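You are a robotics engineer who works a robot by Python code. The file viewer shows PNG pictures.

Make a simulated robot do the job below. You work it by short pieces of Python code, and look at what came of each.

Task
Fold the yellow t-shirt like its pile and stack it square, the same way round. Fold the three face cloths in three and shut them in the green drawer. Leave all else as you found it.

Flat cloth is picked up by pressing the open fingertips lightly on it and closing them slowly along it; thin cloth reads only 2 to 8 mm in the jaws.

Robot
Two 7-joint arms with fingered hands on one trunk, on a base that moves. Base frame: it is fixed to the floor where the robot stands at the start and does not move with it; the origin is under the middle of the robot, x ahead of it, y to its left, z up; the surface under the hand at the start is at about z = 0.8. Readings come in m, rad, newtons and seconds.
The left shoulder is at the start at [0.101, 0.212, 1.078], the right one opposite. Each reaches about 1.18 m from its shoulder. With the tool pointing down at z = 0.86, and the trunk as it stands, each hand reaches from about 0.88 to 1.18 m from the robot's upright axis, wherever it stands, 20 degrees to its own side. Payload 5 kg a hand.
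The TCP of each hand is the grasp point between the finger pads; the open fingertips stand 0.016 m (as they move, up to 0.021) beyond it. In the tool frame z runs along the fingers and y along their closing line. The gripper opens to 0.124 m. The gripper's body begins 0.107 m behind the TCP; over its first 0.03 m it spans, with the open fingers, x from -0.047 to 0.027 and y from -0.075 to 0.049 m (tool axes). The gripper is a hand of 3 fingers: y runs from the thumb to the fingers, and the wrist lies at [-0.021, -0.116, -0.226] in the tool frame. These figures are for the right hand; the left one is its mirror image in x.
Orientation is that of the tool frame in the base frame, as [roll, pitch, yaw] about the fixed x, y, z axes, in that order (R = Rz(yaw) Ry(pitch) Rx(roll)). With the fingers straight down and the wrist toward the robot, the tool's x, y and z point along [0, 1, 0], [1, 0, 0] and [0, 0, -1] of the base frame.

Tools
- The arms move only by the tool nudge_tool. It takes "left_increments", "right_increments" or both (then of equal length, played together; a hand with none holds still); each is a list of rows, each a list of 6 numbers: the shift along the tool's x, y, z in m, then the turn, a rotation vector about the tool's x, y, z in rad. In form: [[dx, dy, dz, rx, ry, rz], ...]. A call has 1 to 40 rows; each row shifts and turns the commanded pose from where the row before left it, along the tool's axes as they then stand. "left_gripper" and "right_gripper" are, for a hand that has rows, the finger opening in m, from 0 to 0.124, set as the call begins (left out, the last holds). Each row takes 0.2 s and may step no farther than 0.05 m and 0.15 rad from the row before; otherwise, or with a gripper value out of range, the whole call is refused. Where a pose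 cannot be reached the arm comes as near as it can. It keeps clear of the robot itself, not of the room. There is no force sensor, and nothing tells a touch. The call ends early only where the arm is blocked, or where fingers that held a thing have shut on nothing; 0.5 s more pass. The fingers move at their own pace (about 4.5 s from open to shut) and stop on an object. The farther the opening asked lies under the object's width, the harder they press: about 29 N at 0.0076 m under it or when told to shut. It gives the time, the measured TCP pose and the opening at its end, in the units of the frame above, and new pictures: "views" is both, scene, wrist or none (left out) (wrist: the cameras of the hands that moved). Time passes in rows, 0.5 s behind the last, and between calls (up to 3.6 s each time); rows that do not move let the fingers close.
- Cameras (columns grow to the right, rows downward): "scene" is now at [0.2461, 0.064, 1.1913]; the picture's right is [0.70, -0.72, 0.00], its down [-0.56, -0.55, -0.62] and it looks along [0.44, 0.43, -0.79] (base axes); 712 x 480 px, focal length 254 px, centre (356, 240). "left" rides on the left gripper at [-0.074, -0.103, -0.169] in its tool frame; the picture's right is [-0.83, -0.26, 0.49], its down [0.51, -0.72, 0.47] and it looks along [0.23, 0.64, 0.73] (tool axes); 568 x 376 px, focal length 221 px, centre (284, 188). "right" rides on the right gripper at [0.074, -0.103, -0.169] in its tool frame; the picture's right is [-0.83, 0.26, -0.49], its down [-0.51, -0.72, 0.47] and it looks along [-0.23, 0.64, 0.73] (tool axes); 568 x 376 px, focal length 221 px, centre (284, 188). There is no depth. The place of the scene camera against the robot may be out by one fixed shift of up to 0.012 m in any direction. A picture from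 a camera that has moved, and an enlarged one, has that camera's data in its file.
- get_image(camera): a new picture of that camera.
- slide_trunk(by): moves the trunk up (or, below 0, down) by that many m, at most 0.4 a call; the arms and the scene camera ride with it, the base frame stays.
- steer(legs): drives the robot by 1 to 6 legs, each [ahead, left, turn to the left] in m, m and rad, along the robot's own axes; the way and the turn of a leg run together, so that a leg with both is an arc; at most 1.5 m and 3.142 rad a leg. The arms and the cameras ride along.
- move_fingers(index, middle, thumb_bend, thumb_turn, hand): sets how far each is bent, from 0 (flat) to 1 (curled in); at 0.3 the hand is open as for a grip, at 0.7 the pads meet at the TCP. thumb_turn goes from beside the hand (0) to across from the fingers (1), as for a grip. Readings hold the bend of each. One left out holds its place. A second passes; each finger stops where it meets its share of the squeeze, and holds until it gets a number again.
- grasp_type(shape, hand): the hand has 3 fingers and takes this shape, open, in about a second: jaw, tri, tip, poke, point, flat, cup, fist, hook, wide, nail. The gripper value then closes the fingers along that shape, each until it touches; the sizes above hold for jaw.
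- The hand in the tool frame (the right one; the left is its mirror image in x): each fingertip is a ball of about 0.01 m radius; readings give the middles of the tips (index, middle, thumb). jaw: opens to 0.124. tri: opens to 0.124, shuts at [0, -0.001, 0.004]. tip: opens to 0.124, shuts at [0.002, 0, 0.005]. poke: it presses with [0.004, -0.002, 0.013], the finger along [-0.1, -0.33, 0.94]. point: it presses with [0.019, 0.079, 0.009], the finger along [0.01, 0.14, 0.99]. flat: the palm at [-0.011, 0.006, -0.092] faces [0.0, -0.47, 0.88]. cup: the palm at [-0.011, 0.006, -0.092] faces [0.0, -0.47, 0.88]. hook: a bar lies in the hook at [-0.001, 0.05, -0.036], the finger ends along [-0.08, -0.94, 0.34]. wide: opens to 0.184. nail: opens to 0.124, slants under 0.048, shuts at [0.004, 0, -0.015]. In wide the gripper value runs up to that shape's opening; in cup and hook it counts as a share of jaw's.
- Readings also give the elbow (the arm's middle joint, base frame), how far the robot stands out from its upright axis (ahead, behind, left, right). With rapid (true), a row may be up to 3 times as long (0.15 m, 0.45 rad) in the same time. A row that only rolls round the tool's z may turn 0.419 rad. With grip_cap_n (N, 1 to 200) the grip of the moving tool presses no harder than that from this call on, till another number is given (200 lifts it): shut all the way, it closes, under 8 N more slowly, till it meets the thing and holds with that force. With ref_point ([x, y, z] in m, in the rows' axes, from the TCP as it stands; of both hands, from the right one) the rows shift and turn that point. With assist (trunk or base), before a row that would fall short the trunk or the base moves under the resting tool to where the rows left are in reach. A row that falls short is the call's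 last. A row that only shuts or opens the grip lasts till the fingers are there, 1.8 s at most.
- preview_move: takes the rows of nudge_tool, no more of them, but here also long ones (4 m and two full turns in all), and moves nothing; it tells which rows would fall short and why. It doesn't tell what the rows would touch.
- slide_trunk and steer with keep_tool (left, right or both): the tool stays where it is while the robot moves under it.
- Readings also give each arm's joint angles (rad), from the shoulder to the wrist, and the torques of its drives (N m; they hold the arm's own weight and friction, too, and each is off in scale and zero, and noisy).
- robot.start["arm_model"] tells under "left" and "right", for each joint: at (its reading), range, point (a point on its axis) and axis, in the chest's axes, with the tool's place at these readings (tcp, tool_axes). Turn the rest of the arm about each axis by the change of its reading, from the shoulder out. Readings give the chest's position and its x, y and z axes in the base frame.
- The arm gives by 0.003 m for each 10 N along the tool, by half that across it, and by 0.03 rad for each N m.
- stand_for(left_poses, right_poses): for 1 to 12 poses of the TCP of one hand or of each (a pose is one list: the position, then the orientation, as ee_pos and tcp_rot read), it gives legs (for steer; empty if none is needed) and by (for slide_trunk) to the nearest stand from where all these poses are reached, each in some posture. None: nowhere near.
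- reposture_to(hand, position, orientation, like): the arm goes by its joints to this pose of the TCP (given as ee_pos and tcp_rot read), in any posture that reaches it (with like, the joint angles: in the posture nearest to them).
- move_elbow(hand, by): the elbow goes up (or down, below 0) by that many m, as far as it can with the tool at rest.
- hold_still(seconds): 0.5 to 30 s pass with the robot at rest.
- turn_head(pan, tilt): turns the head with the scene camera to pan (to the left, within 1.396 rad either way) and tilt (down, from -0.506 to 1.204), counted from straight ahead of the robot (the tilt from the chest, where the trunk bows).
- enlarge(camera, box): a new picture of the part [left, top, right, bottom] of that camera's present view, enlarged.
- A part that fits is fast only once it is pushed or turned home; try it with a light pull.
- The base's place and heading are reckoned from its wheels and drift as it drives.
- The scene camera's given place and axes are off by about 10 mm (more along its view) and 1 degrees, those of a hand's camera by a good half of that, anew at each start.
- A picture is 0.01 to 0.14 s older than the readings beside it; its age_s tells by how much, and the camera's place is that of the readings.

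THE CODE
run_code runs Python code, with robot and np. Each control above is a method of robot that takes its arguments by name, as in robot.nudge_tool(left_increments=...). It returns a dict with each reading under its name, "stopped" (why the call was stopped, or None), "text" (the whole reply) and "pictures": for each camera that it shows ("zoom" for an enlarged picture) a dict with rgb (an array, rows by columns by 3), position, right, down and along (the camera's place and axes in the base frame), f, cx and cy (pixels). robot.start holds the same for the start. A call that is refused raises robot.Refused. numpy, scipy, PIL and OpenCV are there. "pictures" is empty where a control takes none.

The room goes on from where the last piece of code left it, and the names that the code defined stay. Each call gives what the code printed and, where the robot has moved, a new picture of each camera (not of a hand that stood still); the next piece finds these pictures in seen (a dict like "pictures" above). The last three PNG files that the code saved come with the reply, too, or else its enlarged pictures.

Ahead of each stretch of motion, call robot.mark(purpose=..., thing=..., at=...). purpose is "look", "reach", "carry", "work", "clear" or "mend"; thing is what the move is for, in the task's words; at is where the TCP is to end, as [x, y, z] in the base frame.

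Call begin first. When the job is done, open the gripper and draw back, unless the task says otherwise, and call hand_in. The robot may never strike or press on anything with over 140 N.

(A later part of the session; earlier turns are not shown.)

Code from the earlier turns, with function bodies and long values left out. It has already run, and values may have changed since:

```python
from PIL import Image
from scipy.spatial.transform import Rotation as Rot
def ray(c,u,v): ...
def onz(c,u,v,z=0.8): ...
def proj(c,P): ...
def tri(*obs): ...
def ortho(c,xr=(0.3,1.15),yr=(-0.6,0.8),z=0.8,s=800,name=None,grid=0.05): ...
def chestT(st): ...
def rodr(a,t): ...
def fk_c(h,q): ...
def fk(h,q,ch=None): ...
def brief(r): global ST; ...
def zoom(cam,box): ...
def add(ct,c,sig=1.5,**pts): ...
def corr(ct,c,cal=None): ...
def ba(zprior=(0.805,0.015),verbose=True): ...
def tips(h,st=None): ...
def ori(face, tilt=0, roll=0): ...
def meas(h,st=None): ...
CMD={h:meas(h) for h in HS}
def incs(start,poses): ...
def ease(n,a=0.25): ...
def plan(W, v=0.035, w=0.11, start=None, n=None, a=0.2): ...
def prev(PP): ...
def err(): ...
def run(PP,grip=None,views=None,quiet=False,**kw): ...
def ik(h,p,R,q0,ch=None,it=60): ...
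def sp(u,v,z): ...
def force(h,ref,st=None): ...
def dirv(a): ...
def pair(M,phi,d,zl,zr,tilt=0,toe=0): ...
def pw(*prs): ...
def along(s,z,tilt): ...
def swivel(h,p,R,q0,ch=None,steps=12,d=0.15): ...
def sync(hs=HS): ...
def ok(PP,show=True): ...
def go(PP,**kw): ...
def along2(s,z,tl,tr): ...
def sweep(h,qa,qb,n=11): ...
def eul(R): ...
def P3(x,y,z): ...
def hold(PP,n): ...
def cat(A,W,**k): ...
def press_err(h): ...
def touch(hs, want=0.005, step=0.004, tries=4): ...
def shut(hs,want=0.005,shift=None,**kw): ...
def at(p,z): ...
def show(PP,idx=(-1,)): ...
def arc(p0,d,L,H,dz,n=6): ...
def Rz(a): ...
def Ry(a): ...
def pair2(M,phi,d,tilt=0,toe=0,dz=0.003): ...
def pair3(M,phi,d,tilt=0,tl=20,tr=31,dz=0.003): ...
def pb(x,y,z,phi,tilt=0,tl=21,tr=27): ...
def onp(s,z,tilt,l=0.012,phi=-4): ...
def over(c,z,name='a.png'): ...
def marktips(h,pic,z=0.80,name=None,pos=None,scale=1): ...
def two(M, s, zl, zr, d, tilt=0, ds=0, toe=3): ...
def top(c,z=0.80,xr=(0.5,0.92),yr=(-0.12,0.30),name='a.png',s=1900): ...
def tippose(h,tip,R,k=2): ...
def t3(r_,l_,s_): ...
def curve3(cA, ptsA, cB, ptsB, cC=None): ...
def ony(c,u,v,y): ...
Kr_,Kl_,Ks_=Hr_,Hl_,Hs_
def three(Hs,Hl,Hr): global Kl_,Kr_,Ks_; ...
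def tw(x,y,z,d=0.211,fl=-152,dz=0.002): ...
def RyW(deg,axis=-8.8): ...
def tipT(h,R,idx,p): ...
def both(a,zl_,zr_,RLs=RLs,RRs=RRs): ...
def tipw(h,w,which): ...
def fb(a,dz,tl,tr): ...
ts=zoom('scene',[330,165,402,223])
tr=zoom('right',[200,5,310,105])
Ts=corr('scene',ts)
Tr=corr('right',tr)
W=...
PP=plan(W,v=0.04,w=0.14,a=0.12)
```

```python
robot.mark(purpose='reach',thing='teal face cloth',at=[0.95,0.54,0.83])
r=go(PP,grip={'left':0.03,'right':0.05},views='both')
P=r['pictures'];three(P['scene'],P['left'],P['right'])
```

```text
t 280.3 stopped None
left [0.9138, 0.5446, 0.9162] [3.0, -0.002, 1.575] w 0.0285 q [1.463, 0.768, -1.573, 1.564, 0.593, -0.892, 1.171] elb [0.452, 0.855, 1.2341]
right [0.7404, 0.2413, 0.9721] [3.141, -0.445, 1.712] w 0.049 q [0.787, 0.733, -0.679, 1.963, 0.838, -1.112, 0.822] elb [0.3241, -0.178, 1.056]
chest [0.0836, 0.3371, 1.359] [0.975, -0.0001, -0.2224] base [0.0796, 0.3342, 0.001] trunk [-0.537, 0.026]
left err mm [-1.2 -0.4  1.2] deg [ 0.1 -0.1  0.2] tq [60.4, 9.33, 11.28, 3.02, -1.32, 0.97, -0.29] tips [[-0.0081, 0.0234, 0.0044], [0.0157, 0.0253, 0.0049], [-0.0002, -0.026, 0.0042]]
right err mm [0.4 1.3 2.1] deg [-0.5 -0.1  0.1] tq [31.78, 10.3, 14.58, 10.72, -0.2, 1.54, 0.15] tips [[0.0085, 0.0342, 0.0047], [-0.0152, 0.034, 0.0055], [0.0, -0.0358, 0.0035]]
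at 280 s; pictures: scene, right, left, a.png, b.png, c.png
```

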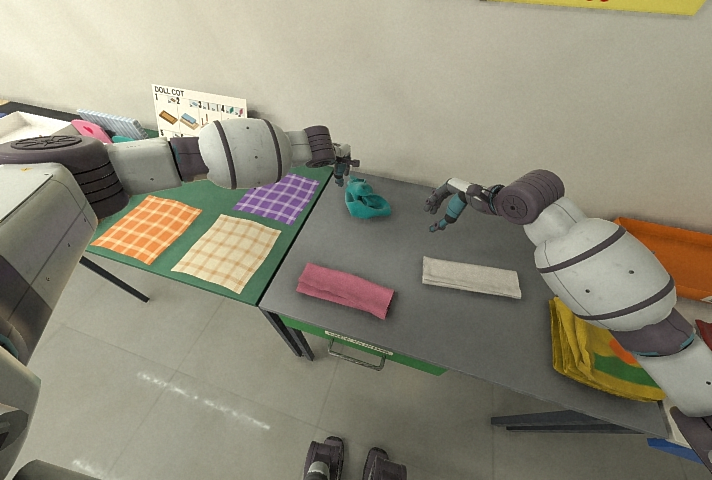

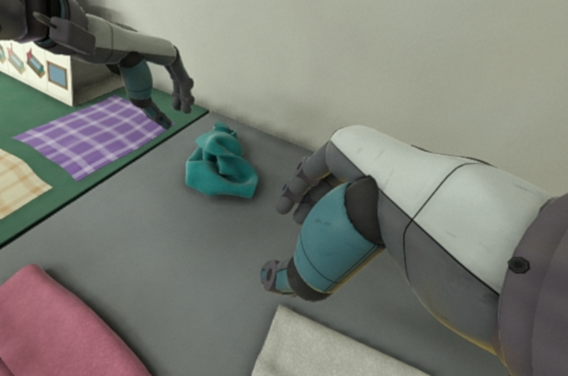

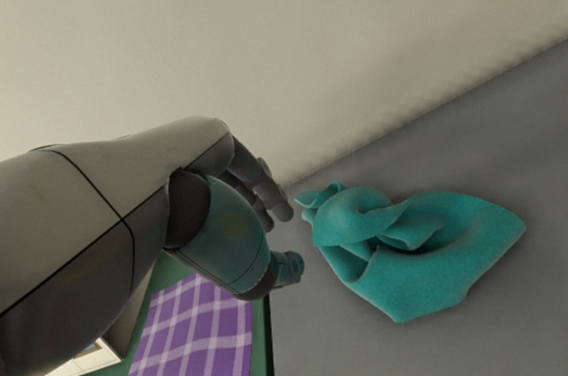

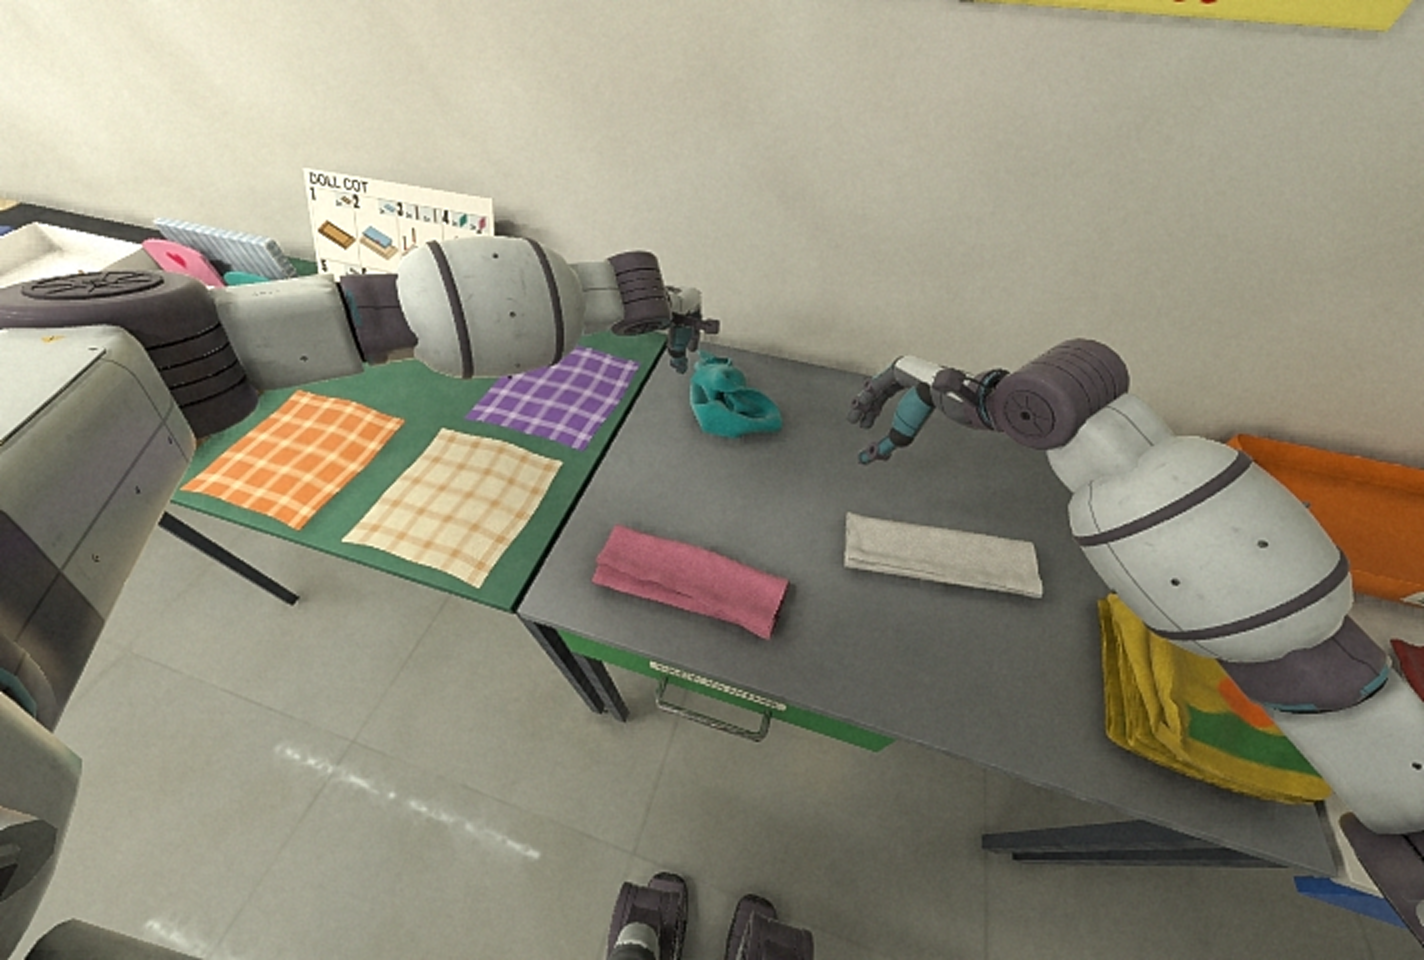

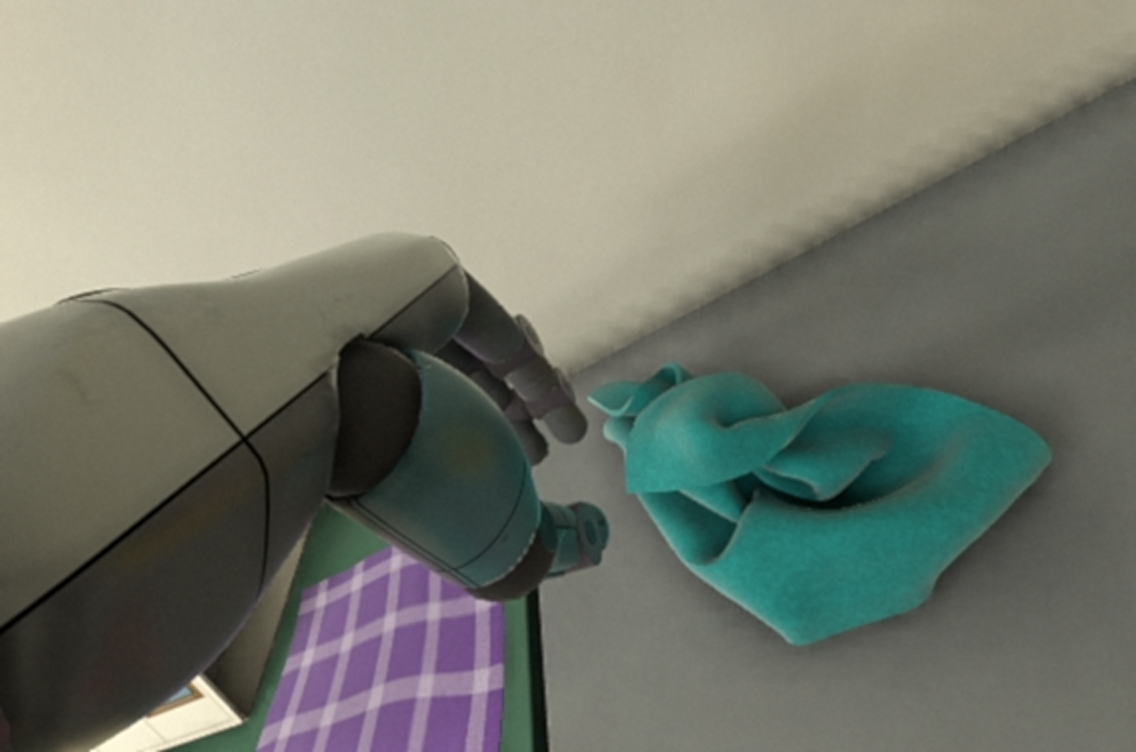

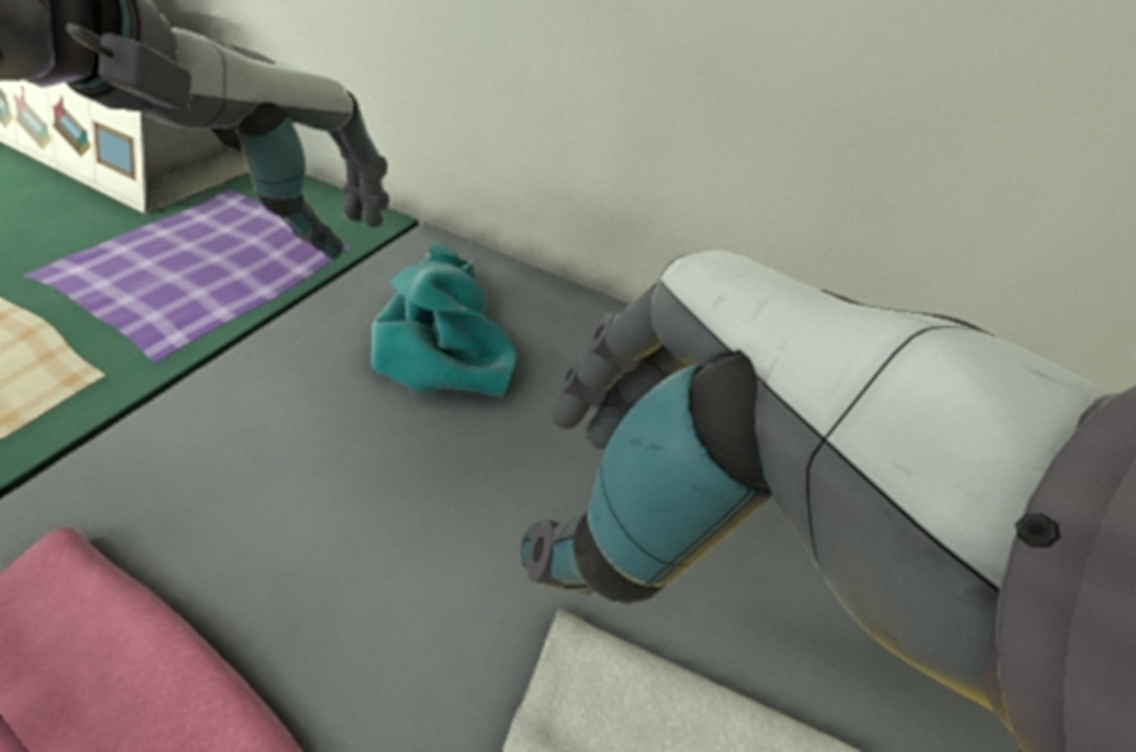

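```python
ts2=zoom('scene',[330,165,402,223]);Image.fromarray(ts2['rgb']).save('a.png')
tl2=zoom('left',[280,170,420,290]);Image.fromarray(tl2['rgb']).save('b.png')
tr2=zoom('right',[170,115,280,205]);Image.fromarray(tr2['rgb']).save('c.png')
```

```text
at 280 s; pictures: a.png, b.png, c.png
```

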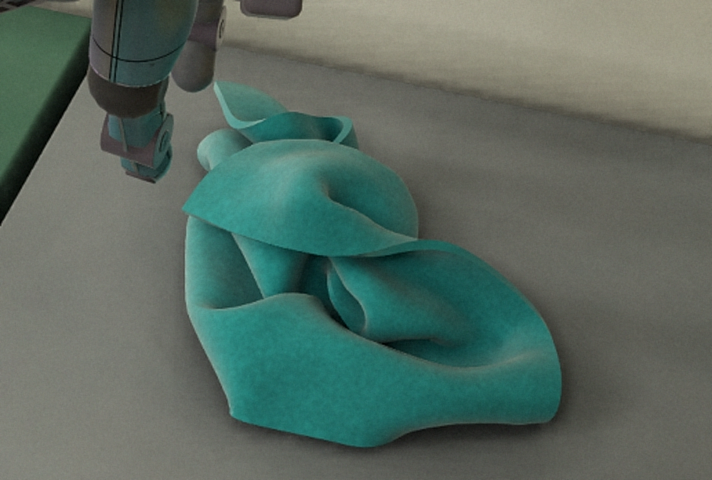

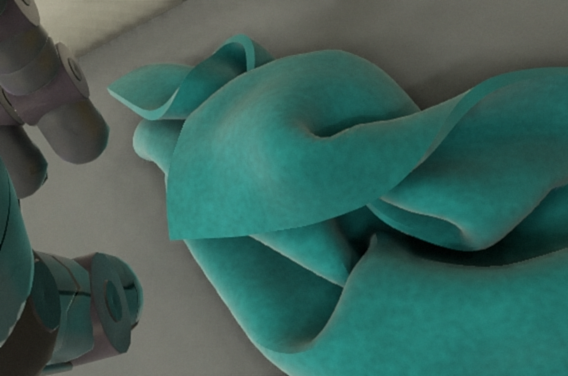

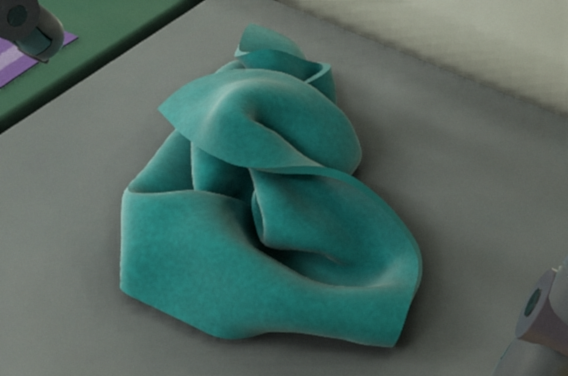

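```python
Ts=corr('scene',ts2);Tl=corr('left',tl2);Tr=corr('right',tr2)
for n,a,b,c in[('flap corner',(182,210),(170,239),(158,109)),('far corner',(215,81),(108,89),(249,24)),('dimple',(327,182),(314,134),(254,117)),('tip of near ridge',(305,295),(373,236),None),('inner',(366,338),(467,248),(264,243))]:
    o=[(k,*p) for k,p in((Ts,a),(Tl,b),(Tr,c)) if p]
    X,e=tri(*o);print(n,X.round(4),e,'L+R',tri(*o[1:])[0].round(4) if len(o)==3 else '')
def curve(c1,pts1,c2,pts2):
    # points of curve 1 matched along epipolar lines on curve 2
    q=np.array(pts2,float);t=np.linspace(0,len(q)-1,200);Q=np.stack([np.interp(t,np.arange(len(q)),q[:,i]) for i in(0,1)],1)
    out=[]
    for p in pts1:
        rs=[tri((c1,*p),(c2,*u)) for u in Q];i=int(np.argmin([r_[1][0] for r_ in rs]));out.append((rs[i][0].round(4),rs[i][1][0],Q[i].round()))
    return out
print('edge1');[print(x) for x in curve(Tl,[(200,239),(245,237),(290,228),(340,214),(370,203)],Tr,[(158,109),(172,126),(190,141),(215,157),(250,169),(300,172)])]
print('edge2');[print(x) for x in curve(Tl,[(167,200),(170,160),(182,128),(205,100)],Tr,[(158,109),(170,97),(190,83),(215,73),(240,68),(270,69)])]
print('left wall');[print(x) for x in curve(Tl,[(186,242),(215,285),(250,335)],Tr,[(176,130),(160,150),(140,175),(124,195)])]
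print('inner fold');[print(x) for x in curve(Tl,[(250,238),(300,264),(342,286)],Tr,[(190,140),(191,165),(193,190)])]
```

```text
flap corner [0.9525 0.5467 0.8185] [0.0043, 0.0022, 0.0062] L+R [0.9569 0.5515 0.8089]
far corner [1.0489 0.5527 0.8162] [0.0053, 0.0023, 0.0073] L+R [1.0529 0.5564 0.8088]
dimple [0.9469 0.476  0.8483] [0.0078, 0.0006, 0.008] L+R [0.9489 0.4775 0.8395]
tip of near ridge [0.9211 0.4788 0.813 ] [0.0015, 0.0015] L+R 
inner [0.9083 0.4509 0.798 ] [0.0041, 0.0023, 0.0057] L+R [0.9098 0.4528 0.7914]
edge1
(array([1.0079, 0.5606, 0.7206]), 0.0, array([228., 161.]))
(array([0.9711, 0.5286, 0.7652]), 0.0, array([224., 160.]))
(array([0.9521, 0.5053, 0.7885]), 0.0, array([232., 163.]))
(array([0.9394, 0.4839, 0.8043]), 0.0, array([247., 168.]))
(array([0.933 , 0.4723, 0.8139]), 0.0, array([256., 169.]))
edge2
(array([0.9753, 0.5448, 0.8144]), 0.0, array([190.,  83.]))
(array([0.9957, 0.5379, 0.8116]), 0.0, array([222.,  72.]))
(array([1.0134, 0.5282, 0.8059]), 0.0001, array([255.,  68.]))
(array([1.0084, 0.5111, 0.8177]), 0.0024, array([270.,  69.]))
left wall
(array([0.9657, 0.5514, 0.7869]), 0.0035, array([176., 130.]))
(array([0.9414, 0.5433, 0.7933]), 0.0, array([163., 146.]))
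(array([0.9148, 0.5362, 0.7975]), 0.0, array([142., 173.]))
inner fold
(array([0.9417, 0.5195, 0.8098]), 0.0023, array([190., 140.]))
(array([0.9217, 0.5046, 0.8177]), 0.0, array([191., 157.]))
(array([0.9093, 0.4952, 0.815 ]), 0.0, array([192., 180.]))
at 280 s; pictures: none, as the robot has not moved
```

```python
print(tri((Ts,182,210),(Tl,170,239)),tri((Ts,215,81),(Tl,108,89)),tri((Ts,327,182),(Tl,314,134)))
print('scene proj of tips',proj(Ts,tips('left')).round(0).tolist())
print('left proj',proj(Tl,tips('left')).round(0).tolist())
print('right proj',(proj(Kr_,tips('left'))*2).round(0).tolist(), proj(Tr,tips('left')).round(0).tolist())
print(tips('left'))
print('edge1');[print(x) for x in curve(Tl,[(200,239),(245,237),(290,228),(340,214),(370,203)],Ts,[(182,210),(210,222),(240,234),(280,247),(325,256),(370,256)])]
print('edge2');[print(x) for x in curve(Tl,[(167,200),(170,160),(182,128)],Ts,[(182,210),(195,188),(212,166),(235,150),(260,143),(300,140)])]
print('left wall');[print(x) for x in curve(Tl,[(186,242),(215,285),(250,335)],Ts,[(188,215),(186,260),(188,300),(200,335)])]
print('inner fold');[print(x) for x in curve(Tl,[(250,238),(300,264),(342,286)],Ts,[(232,235),(248,265),(264,297)])]
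```

```text
(array([0.94865631, 0.54469364, 0.82809336]), [0.0004, 0.0004]) (array([1.02190545, 0.54476821, 0.84523218]), [0.0003, 0.0003]) (array([0.93281318, 0.47506166, 0.87028387]), [0.0015, 0.0015])
scene proj of tips [[187.0, 76.0], [134.0, 66.0], [143.0, 160.0]]
left proj [[78.0, 142.0], [14.0, 174.0], [103.0, 309.0]]
right proj [[368.0, 209.0], [349.0, 202.0], [327.0, 238.0]] [[112.0, -43.0], [73.0, -59.0], [27.0, 18.0]]
[[0.93762058 0.53660219 0.91513004]
 [0.93947206 0.56041059 0.91495078]
 [0.8886539  0.54430995 0.90837253]]
edge1
(array([0.9402, 0.5328, 0.8323]), 0.0001, array([202., 218.]))
(array([0.93  , 0.5158, 0.8369]), 0.0001, array([233., 231.]))
(array([0.9248, 0.5   , 0.838 ]), 0.0001, array([265., 242.]))
(array([0.9202, 0.4828, 0.84  ]), 0.0001, array([300., 251.]))
(array([0.9186, 0.4727, 0.8408]), 0.0001, array([321., 255.]))
edge2
(array([0.9631, 0.54  , 0.8317]), 0.0, array([198., 185.]))
(array([0.9746, 0.5311, 0.8388]), 0.0, array([221., 159.]))
(array([0.9875, 0.5217, 0.8373]), 0.0, array([247., 147.]))
left wall
(array([0.9516, 0.5427, 0.8162]), 0.0, array([188., 225.]))
(array([0.9328, 0.5392, 0.8099]), 0.0, array([186., 263.]))
(array([0.9076, 0.5324, 0.8142]), 0.0, array([188., 296.]))
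inner fold
(array([0.9341, 0.5159, 0.8275]), 0.0, array([235., 240.]))
(array([0.9203, 0.5043, 0.8205]), 0.0, array([253., 276.]))
(array([0.9055, 0.4955, 0.8232]), 0.0009, array([264., 297.]))
at 280 s; pictures: none, as the robot has not moved
```

```python
RLg=ori(15,3)
g=np.array([0.9545,0.526,0.8365])
PP=plan({'left':[(g+[-0.006,0.003,0.035],ori(12,4)),(g,RLg)]},v=0.02)
show(PP)
r=go(PP,grip={'left':0.036},views='both')
ts2=zoom('scene',[330,165,402,223]);Image.fromarray(ts2['rgb']).save('a.png')
tl2=zoom('left',[240,160,380,300]);Image.fromarray(tl2['rgb']).save('b.png')
tr2=zoom('right',[170,105,280,195]);Image.fromarray(tr2['rgb']).save('c.png')
```

```text
left 5 [ 1.4   0.56 -1.56  1.27  0.6  -0.99  1.32] 0.0001 elb [0.49 0.77 1.19] wr [0.83 0.51 1.06]
t 282.0 stopped None
left [0.9533, 0.5267, 0.8378] [3.088, -0.003, 1.834] w 0.0334 q [1.396, 0.564, -1.562, 1.276, 0.592, -0.997, 1.321] elb [0.4931, 0.7738, 1.1919]
right [0.7402, 0.2414, 0.9725] [3.141, -0.445, 1.712] w 0.049 q [0.785, 0.733, -0.681, 1.963, 0.838, -1.112, 0.822] elb [0.3241, -0.178, 1.056]
chest [0.0831, 0.3373, 1.3593] [0.9754, -0.0001, -0.2206] base [0.0796, 0.3342, 0.001] trunk [-0.537, 0.026]
left err mm [-1.2  0.7  1.3] deg [ 0.2 -0.   0.1] tq [65.3, 6.54, 9.16, 3.22, -1.38, 0.92, -0.31] tips [[-0.0079, 0.0268, 0.0051], [0.016, 0.0269, 0.0051], [0.0002, -0.0288, 0.0037]]
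right err mm [0.2 1.4 2.5] deg [-0.5 -0.1  0.1] tq [32.04, 11.3, 15.72, 10.01, 0.06, 1.62, -0.03] tips [[0.0085, 0.0342, 0.0047], [-0.0152, 0.034, 0.0055], [0.0, -0.0358, 0.0035]]
at 282 s; pictures: scene, left, a.png, b.png, c.png
```

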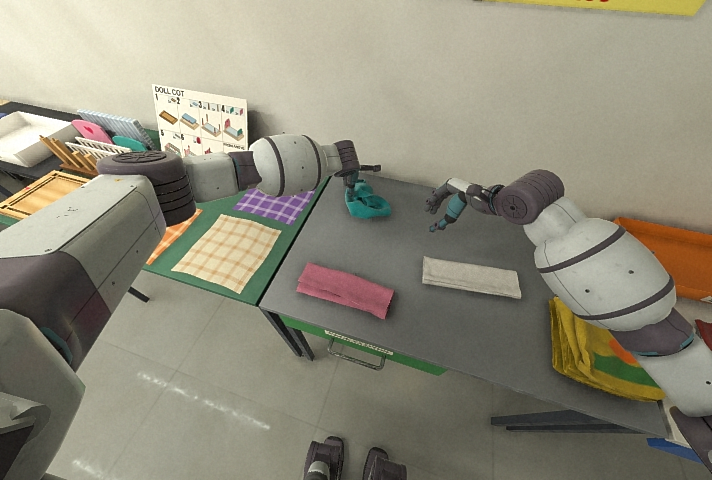

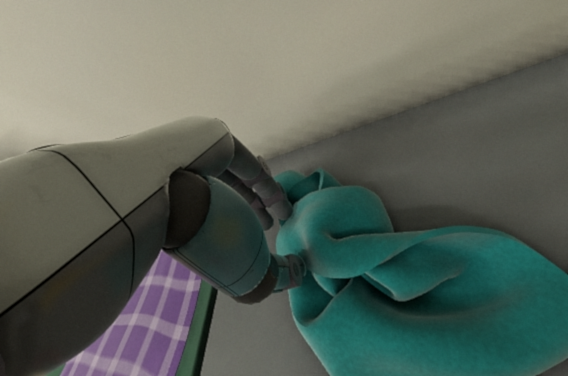

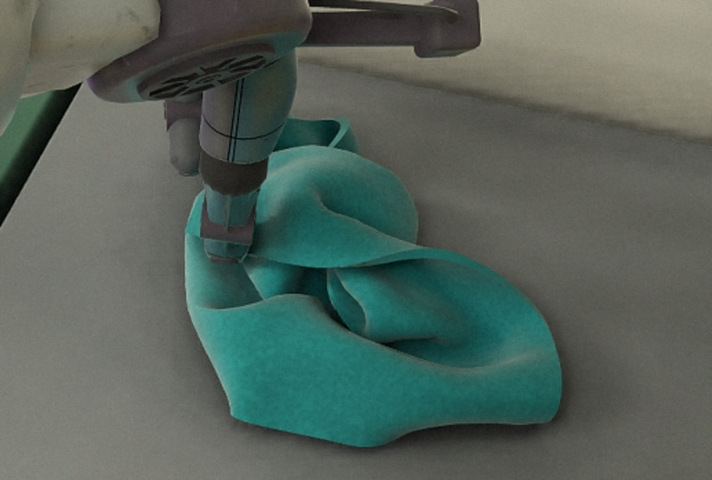

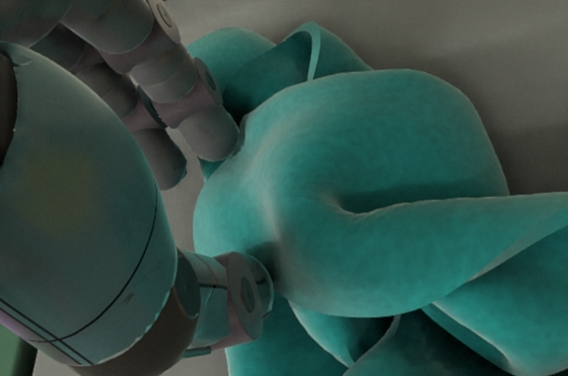

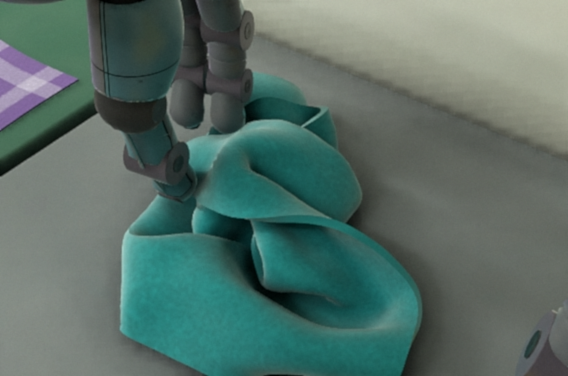

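```python
p,R=CMD['left']
PP=hold(plan({'left':[(p+[0.0005,-0.002,-0.002],R)]},n=3),5)
r=run(PP,grip={'left':0})
robot.mark(purpose='work',thing='teal face cloth',at=[0.78,0.52,1.22])
p,R=CMD['left']
r=go(plan({'left':[(p+[-0.003,-0.005,0.03],R),(p+[-0.02,-0.012,0.085],ori(12,3))]},v=0.018),views='both')
ts2=zoom('scene',[320,150,412,230]);Image.fromarray(ts2['rgb']).save('a.png')
tl2=zoom('left',[220,160,420,360]);Image.fromarray(tl2['rgb']).save('b.png')
tr2=zoom('right',[140,75,280,205]);Image.fromarray(tr2['rgb']).save('c.png')
```

```text
t 285.3 stopped None
left [0.9543, 0.5245, 0.8353] [3.088, -0.003, 1.833] w 0.0 q [1.393, 0.559, -1.56, 1.269, 0.588, -0.995, 1.321] elb [0.494, 0.772, 1.19]
right [0.7403, 0.2413, 0.9721] [3.141, -0.445, 1.712] w 0.049 q [0.785, 0.733, -0.681, 1.963, 0.838, -1.11, 0.822] elb [0.3241, -0.178, 1.056]
chest [0.0833, 0.3372, 1.3593] [0.9753, -0.0001, -0.221] base [0.0796, 0.3342, 0.001] trunk [-0.537, 0.026]
left err mm [-0.7  0.5  0.8] deg [ 0.2 -0.   0. ] tq [66.23, 7.73, 9.31, 2.86, -1.25, 0.8, -0.3] tips [[-0.0092, 0.0077, 0.0058], [0.0154, 0.0005, 0.0031], [0.0003, -0.0114, 0.0042]]
right err mm [0.3 1.3 2.1] deg [-0.5 -0.1  0.1] tq [31.43, 12.4, 14.47, 10.5, 0.0, 1.53, -0.14] tips [[0.0085, 0.0342, 0.0047], [-0.0152, 0.034, 0.0055], [0.0, -0.0358, 0.0035]]
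t 287.2 stopped None
left [0.9345, 0.5125, 0.9209] [3.088, -0.002, 1.784] w 0.0 q [1.482, 0.635, -1.548, 1.454, 0.656, -1.098, 1.283] elb [0.4901, 0.804, 1.2309]
right [0.7404, 0.2413, 0.9717] [3.141, -0.445, 1.712] w 0.049 q [0.785, 0.733, -0.681, 1.962, 0.838, -1.11, 0.822] elb [0.3241, -0.178, 1.056]
chest [0.0836, 0.3372, 1.3593] [0.9753, -0.0001, -0.2211] base [0.0796, 0.3342, 0.001] trunk [-0.537, 0.026]
left err mm [-0.5  0.5  1.4] deg [ 0.1 -0.   0.2] tq [65.17, 6.65, 10.27, 2.49, -1.33, 0.78, -0.37] tips [[-0.0092, 0.0077, 0.0058], [0.0154, 0.0005, 0.0031], [0.0003, -0.0114, 0.0042]]
right err mm [0.4 1.3 1.7] deg [-0.5 -0.1  0.1] tq [32.4, 9.98, 12.88, 10.67, -0.01, 1.59, 0.16] tips [[0.0085, 0.0342, 0.0047], [-0.0152, 0.034, 0.0055], [0.0, -0.0358, 0.0035]]
at 288 s; pictures: scene, left, a.png, b.png, c.png
```

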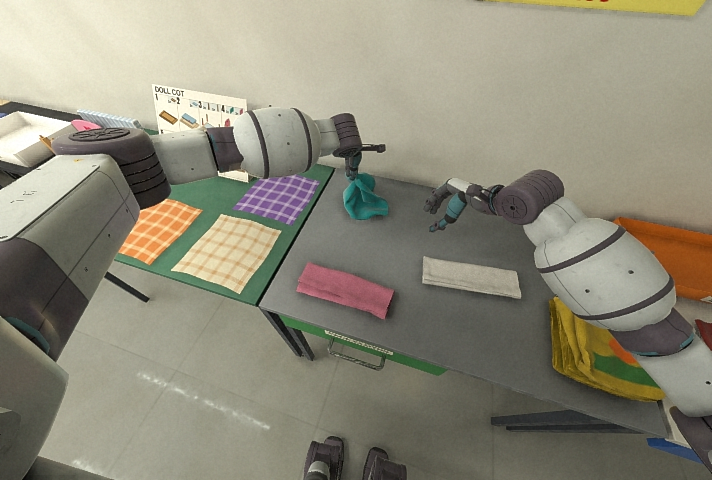

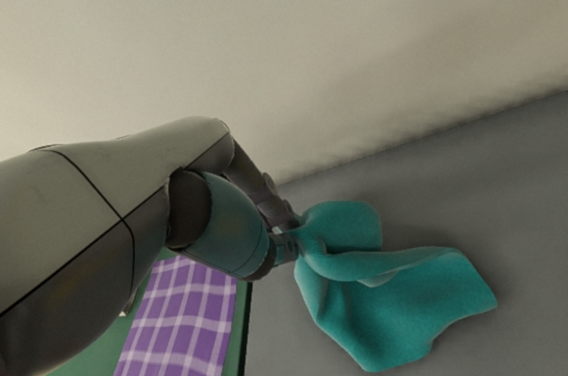

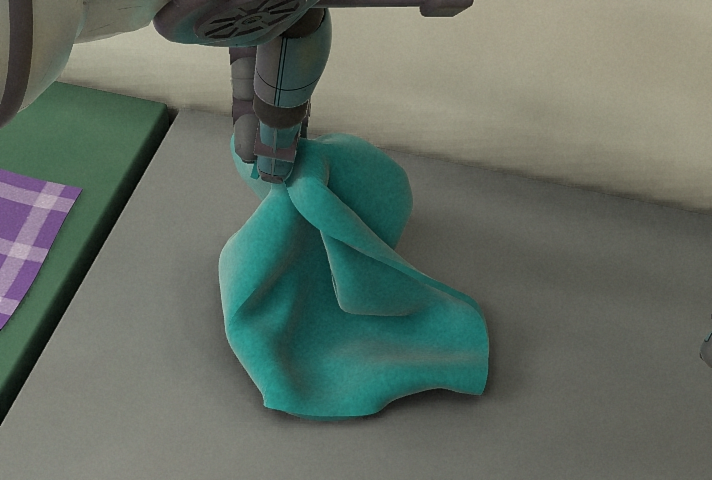

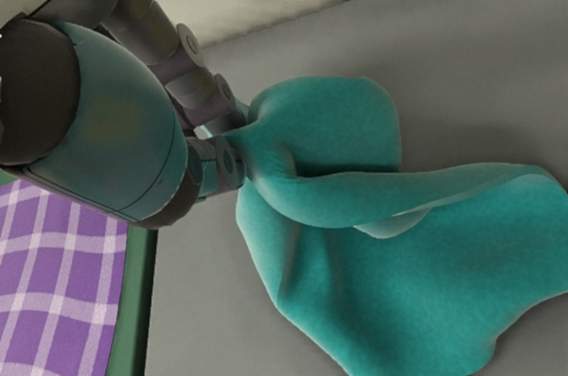

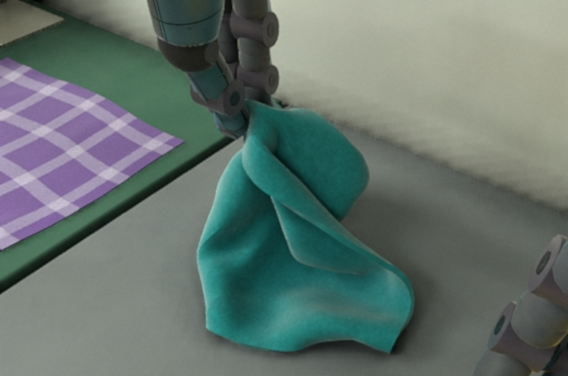

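```python
PP=plan({'left':[((0.89,0.50,1.02),ori(8,8)),((0.82,0.49,1.12),ori(4,16)),((0.78,0.48,1.18),ori(0,22))]},v=0.04)
show(PP)
r=go(PP,views='both')
Hs=r['pictures']['scene'];Hl=r['pictures']['left'];Hr=robot.get_image(camera='right')['pictures']['right']
three(Hs,Hl,Hr)
```

```text
left 9 [ 1.68  0.93 -1.46  2.19  0.53 -1.33  1.36] 0.0001 elb [0.42 0.91 1.32] wr [0.59 0.5  1.35]
t 290.1 stopped None
left [0.7782, 0.4789, 1.1807] [2.754, -0.005, 1.572] w 0.0 q [1.679, 0.923, -1.461, 2.192, 0.525, -1.342, 1.358] elb [0.418, 0.9088, 1.323]
right [0.7407, 0.2412, 0.9718] [3.141, -0.445, 1.712] w 0.049 q [0.784, 0.733, -0.681, 1.962, 0.838, -1.11, 0.82] elb [0.324, -0.178, 1.0569]
chest [0.0836, 0.3372, 1.3595] [0.9754, -0.0001, -0.2203] base [0.0796, 0.3342, 0.001] trunk [-0.537, 0.026]
left err mm [-1.8 -1.1  0.7] deg [ 0.3 -0.2  0.1] tq [49.94, 4.2, 10.41, -0.83, -2.17, 0.92, -0.34] tips [[-0.009, 0.0086, 0.0072], [0.0148, 0.0013, 0.0029], [0.0003, -0.0114, 0.0042]]
right err mm [0.7 1.2 1.8] deg [-0.5 -0.1  0.1] tq [32.24, 11.14, 12.92, 11.92, -0.05, 1.58, -0.01] tips [[0.0085, 0.0342, 0.0047], [-0.0152, 0.034, 0.0055], [0.0, -0.0358, 0.0035]]
at 290 s; pictures: scene, left, a.png, b.png, c.png
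```

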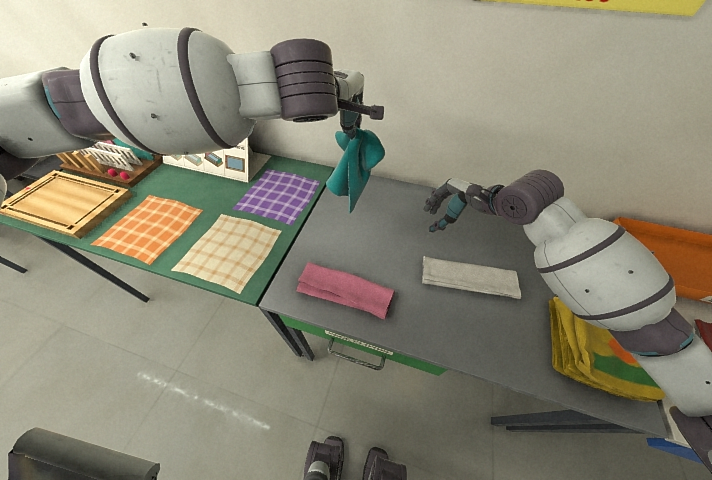

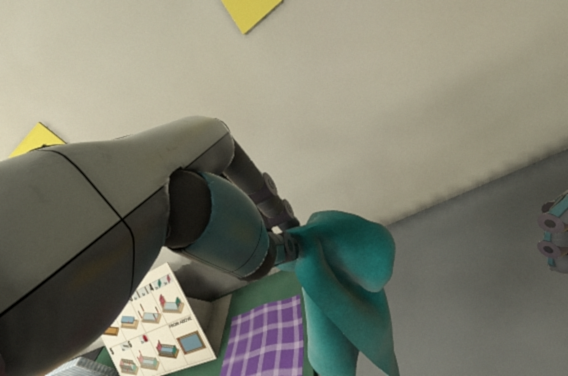

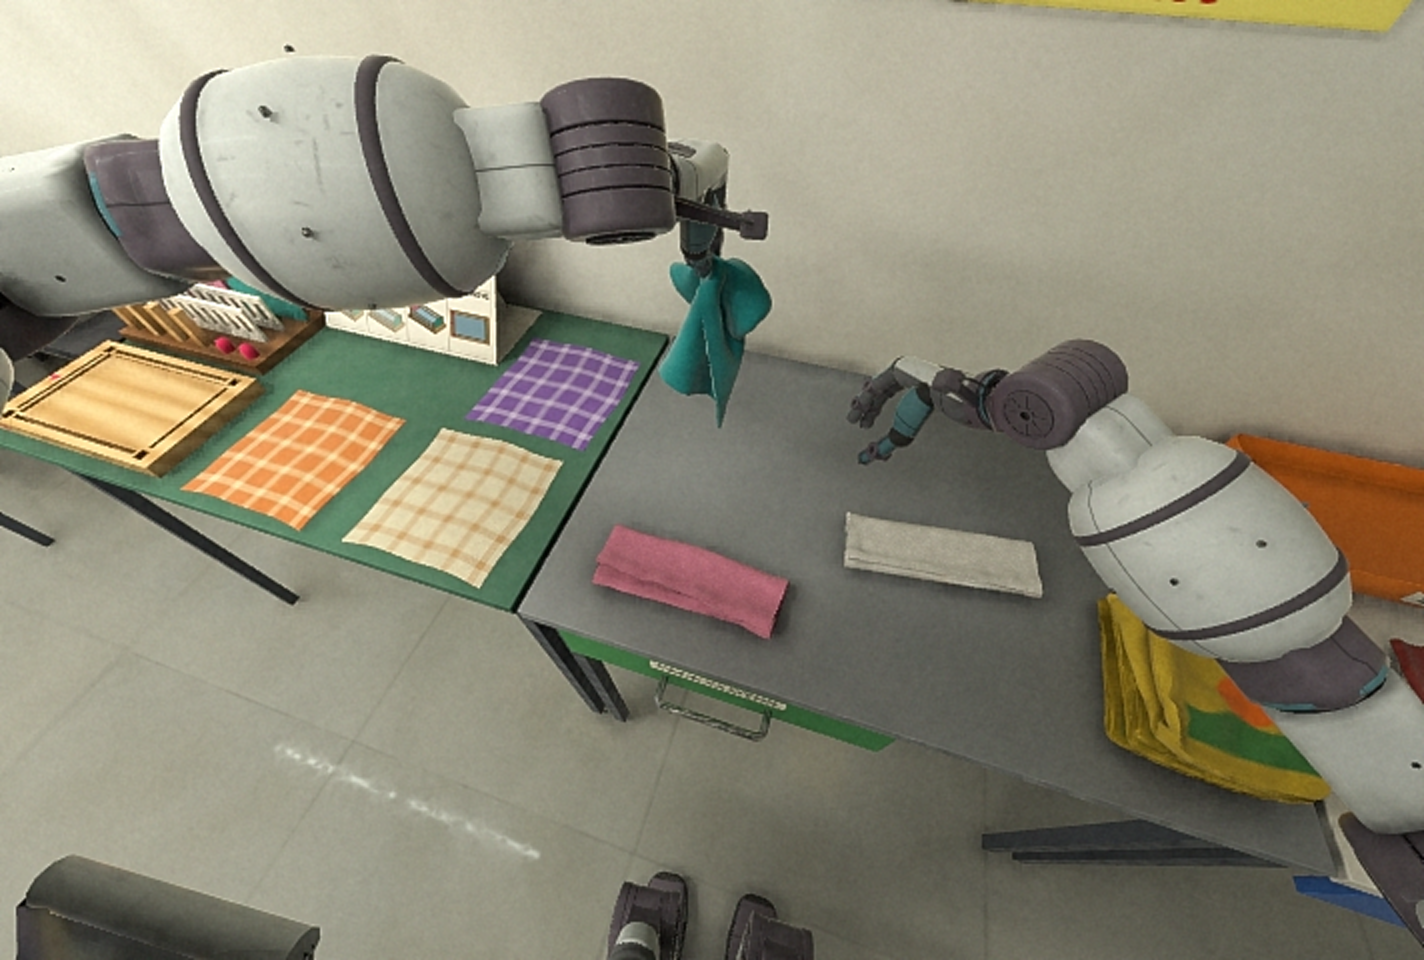

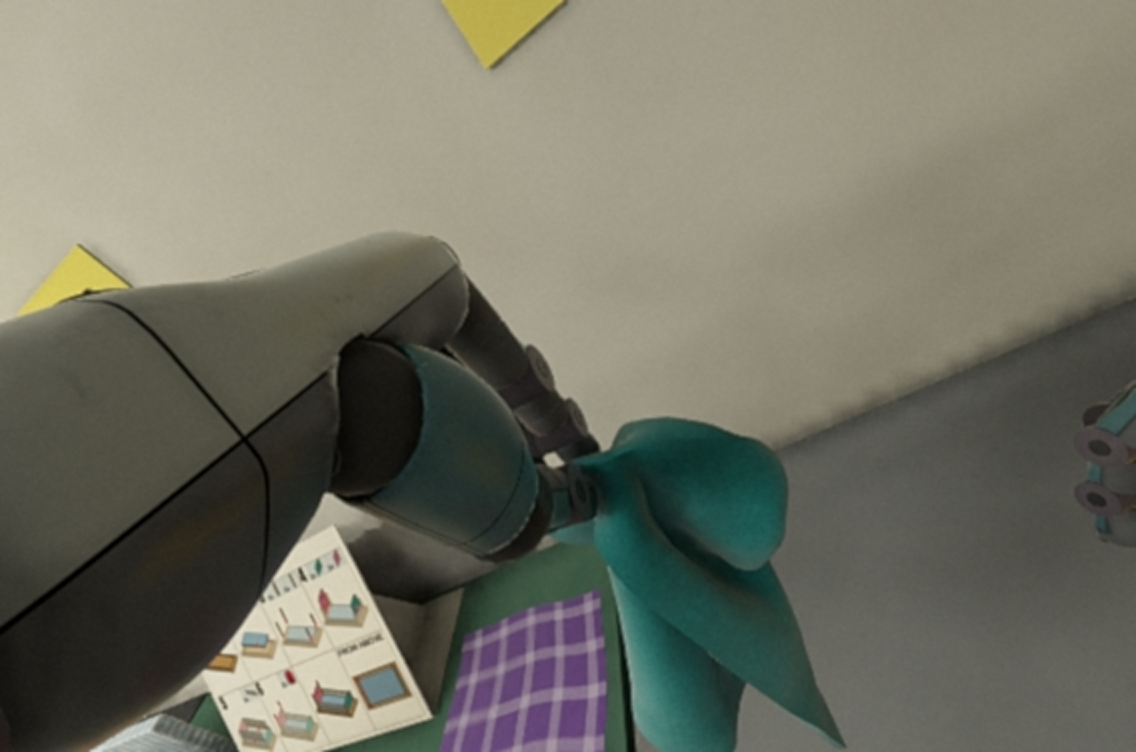

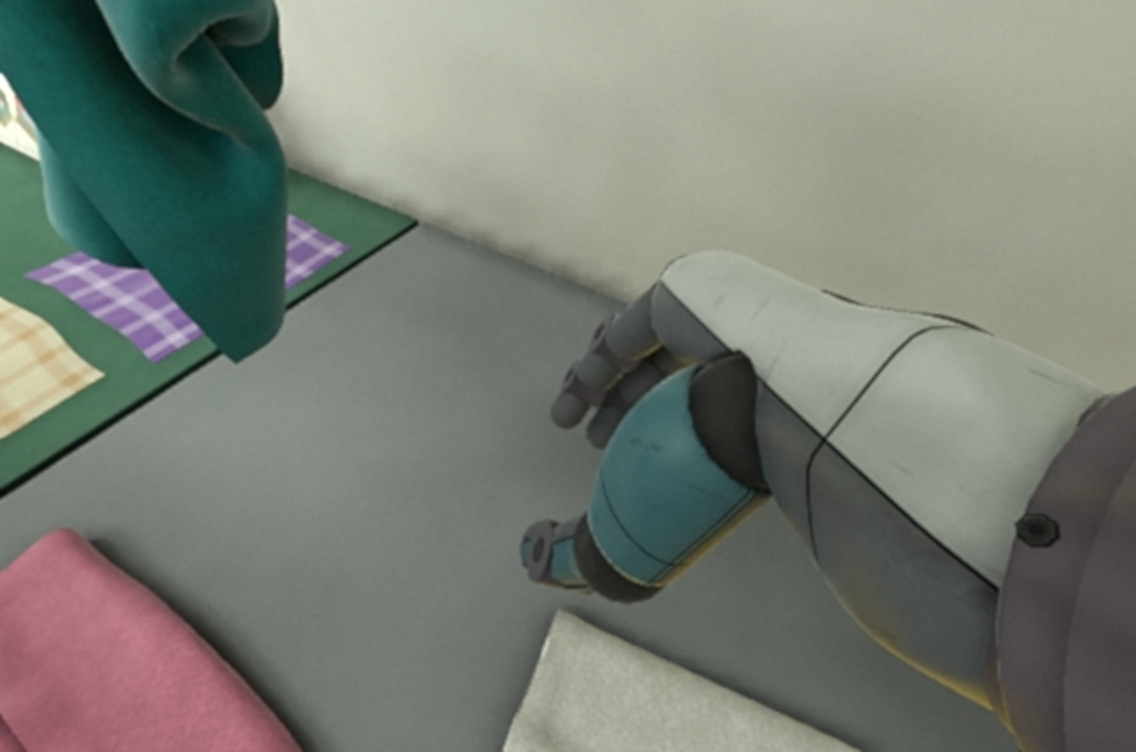

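```python
ts2=zoom('scene',[310,115,410,225]);Image.fromarray(ts2['rgb']).save('a.png')
tr2=zoom('right',[0,0,220,200]);Image.fromarray(tr2['rgb']).save('c.png')
print('B',t3((237,362),(845,747),(720,428)),t3(None,(845,747),(720,428)),t3((237,362),None,(720,428)))
print('edge1');[print(x) for x in curve(Kr_,[(105,166),(90,150),(70,130),(45,100),(20,65)],Ks_,[(360,214),(358,200),(354,180),(351,165),(351,150),(354,138)])]
print('edge b');[print(x) for x in curve(Kr_,[(128,175),(138,168),(142,160)],Ks_,[(360,214),(362,207),(366,196),(370,184),(373,172)])]
```

```text
B (array([0.7311, 0.4452, 0.9517]), [0.0041, 0.0064, 0.0037]) (array([0.7435, 0.4466, 0.9329]), [0.0004, 0.0004]) (array([0.7258, 0.4442, 0.954 ]), [0.0013, 0.0013])
edge1
(array([0.7259, 0.447 , 0.979 ]), 0.0, array([359., 207.]))
(array([0.7248, 0.4494, 1.0014]), 0.0001, array([358., 202.]))
(array([0.7232, 0.4524, 1.0254]), 0.0002, array([357., 195.]))
(array([0.7241, 0.457 , 1.0523]), 0.0001, array([355., 187.]))
(array([0.7274, 0.4622, 1.0768]), 0.0001, array([354., 179.]))
edge b
(array([0.7384, 0.4434, 0.9542]), 0.0001, array([361., 210.]))
(array([0.7528, 0.4433, 0.9531]), 0.0, array([362., 207.]))
(array([0.7609, 0.4411, 0.9607]), 0.0001, array([363., 204.]))
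at 295 s; pictures: a.png, c.png
```

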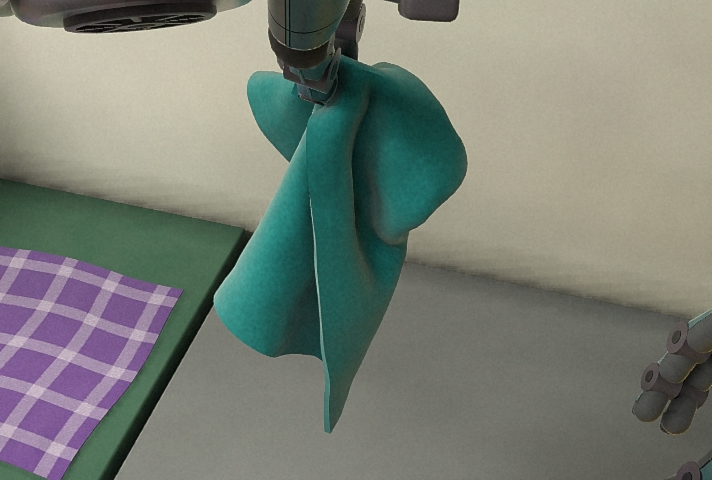

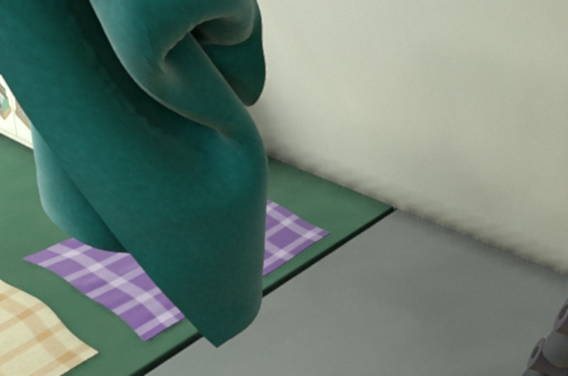

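```python
B0=np.array([0.730,0.445,0.948]);pL=meas('left')[0]
th=48;pL2=np.array([0.775,0.49,1.205])
Rth=Rot.from_euler('z',th,degrees=True).as_matrix()
B1=pL2+Rth@(B0-pL);hd=th-5;print(B1)
Rg=ori(hd-90,0,85)
pre=B1+[0,0,0.022]-0.06*dirv(hd)
W={'left':[((0.777,0.485,1.195),ori(th/2,20)),(pL2,ori(th,18))],
   'right':[((0.70,0.30,0.975),ori(-22,0,58)),(pre,Rg)]}
PP=plan(W,v=0.03,w=0.10)
print(len(PP['left']));show(PP,(6,-1));ok(PP)
```

```text
[0.76794051 0.43149689 0.9723    ]
18
left 6 [ 1.7   0.82 -1.45  2.16  0.54 -1.65  1.53] 0.0 elb [0.46 0.87 1.33] wr [0.59 0.45 1.36]
left 17 [ 1.99  0.6  -1.75  1.98  0.88 -1.99  2.06] 0.0002 elb [0.51 0.79 1.43] wr [0.64 0.37 1.38]
right 6 [ 0.45  0.64 -0.5   2.13  0.51 -0.92  1.27] 0.0 elb [ 0.22 -0.15  0.98] wr [0.55 0.12 1.11]
right 17 [ 0.04 -0.23 -0.28  2.   -0.42 -0.38  1.65] 0.0001 elb [0.05 0.24 0.89] wr [0.48 0.32 0.99]
['every row is in reach']
at 295 s; pictures: scene
```

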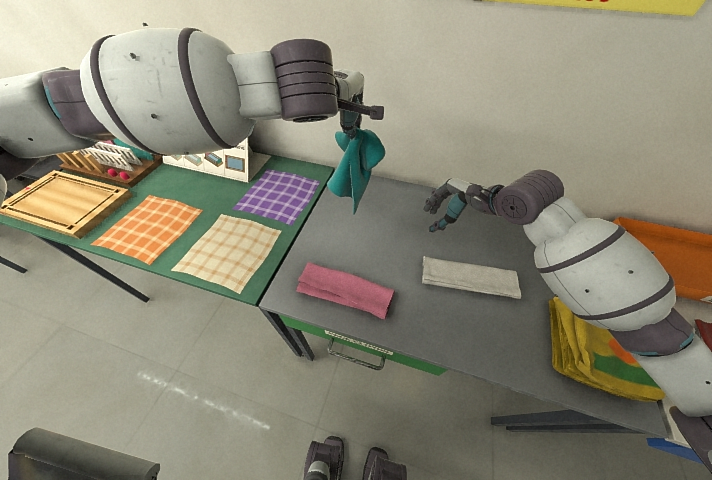

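```python
def cand(th,pL2,tl,roll=85,prev=True):
    pL2=np.array(pL2);Rth=Rot.from_euler('z',th,degrees=True).as_matrix()
    B1=pL2+Rth@(B0-pL);hd=th-5
    Rg=ori(hd-90,0,roll);pre=B1+[0,0,0.022]-0.06*dirv(hd)
    W={'left':[((pL+pL2)/2,ori(th/2,(22+tl)/2)),(pL2,ori(th,tl))],
       'right':[((CMD['right'][0]+pre)/2+[-0.01,0,0],ori((8+hd-90)/2,0,(26+roll)/2)),(pre,Rg)]}
    PP=plan(W,v=0.03,w=0.10);print(th,pL2,len(PP['left']),B1.round(3));show(PP)
    return PP,B1,hd,Rg
for a in[(48,(0.85,0.44,1.19),22),(55,(0.86,0.42,1.18),25),(48,(0.88,0.40,1.18),25),(58,(0.88,0.44,1.17),30)]: cand(*a)
```

```text
48 [0.85 0.44 1.19] 18 [0.843 0.381 0.957]
left 17 [ 1.88  0.45 -1.68  1.74  0.72 -1.99  1.96] 0.0002 elb [0.55 0.72 1.39] wr [0.71 0.31 1.36]
right 17 [ 0.2  -0.16 -0.19  1.87 -0.25 -0.37  1.6 ] 0.0001 elb [0.13 0.21 0.88] wr [0.55 0.27 0.98]
55 [0.86 0.42 1.18] 17 [0.86  0.361 0.947]
left 16 [ 1.99  0.32 -1.87  1.63  0.87 -1.99  2.13] 0.0002 elb [0.56 0.67 1.43] wr [0.73 0.27 1.34]
right 16 [ 0.27  0.01 -0.2   1.81  0.08 -0.35  1.45] 0.0001 elb [0.16 0.13 0.88] wr [0.59 0.22 0.97]
48 [0.88 0.4  1.18] 18 [0.873 0.341 0.947]
left 17 [ 1.85  0.34 -1.68  1.61  0.64 -1.99  1.93] 0.0002 elb [0.57 0.67 1.38] wr [0.73 0.27 1.34]
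right 17 [ 0.25 -0.1  -0.14  1.81 -0.13 -0.35  1.55] 0.0001 elb [0.15 0.18 0.88] wr [0.58 0.23 0.97]
58 [0.88 0.44 1.17] 17 [0.883 0.381 0.937]
left 16 [ 2.    0.29 -1.95  1.56  0.85 -1.99  2.16] 0.0002 elb [0.56 0.65 1.44] wr [0.75 0.27 1.31]
right 16 [ 0.34  0.03 -0.23  1.71  0.18 -0.32  1.39] 0.0001 elb [0.19 0.12 0.88] wr [0.62 0.22 0.96]
at 295 s; pictures: none, as the robot has not moved
```

```python
PP,B1,hd,Rg=cand(50,(0.85,0.43,1.205),8)
robot.mark(purpose='reach',thing='teal face cloth',at=(B1+[0.015,0.015,0.022]).round(3).tolist())
r=go(PP,grip={'right':0.04},views='both')
P=r['pictures'];three(P['scene'],P['left'],P['right'])
```

```text
50 [0.85  0.43  1.205] 18 [0.845 0.371 0.972]
left 17 [ 1.82  0.46 -1.49  1.66  0.86 -1.99  1.88] 0.0002 elb [0.55 0.73 1.37] wr [0.74 0.33 1.41]
right 17 [ 0.22 -0.09 -0.2   1.89 -0.16 -0.41  1.58] 0.0001 elb [0.14 0.18 0.88] wr [0.56 0.25 0.99]
t 298.6 stopped None
left [0.8483, 0.429, 1.2054] [2.997, -0.002, 2.443] w 0.0 q [1.869, 0.459, -1.55, 1.662, 0.908, -1.96, 1.909] elb [0.5459, 0.7292, 1.3891]
right [0.8026, 0.3299, 0.9967] [3.057, -1.487, 0.873] w 0.0406 q [0.244, -0.019, -0.258, 1.894, -0.288, -0.426, 1.772] elb [0.147, 0.1431, 0.877]
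chest [0.0839, 0.337, 1.359] [0.975, -0.0002, -0.2223] base [0.0796, 0.3341, 0.001] trunk [-0.537, 0.026]
left err mm [-1.7 -1.   0.4] deg [ 0.3 -0.1 -0. ] tq [65.01, 1.72, 10.52, -3.33, -1.97, -0.01, -0.28] tips [[-0.0098, 0.0065, 0.0058], [0.0149, 0.0018, 0.003], [0.0019, -0.0117, 0.0046]]
right err mm [0.  1.  2.4] deg [-0.1 -0.4  0.2] tq [21.96, -6.82, 0.45, 17.42, 0.01, 1.94, 0.03] tips [[0.008, 0.0308, 0.0051], [-0.0148, 0.0298, 0.0049], [-0.0005, -0.0315, 0.0026]]
at 299 s; pictures: scene, right, left, a.png, b.png, c.png
```

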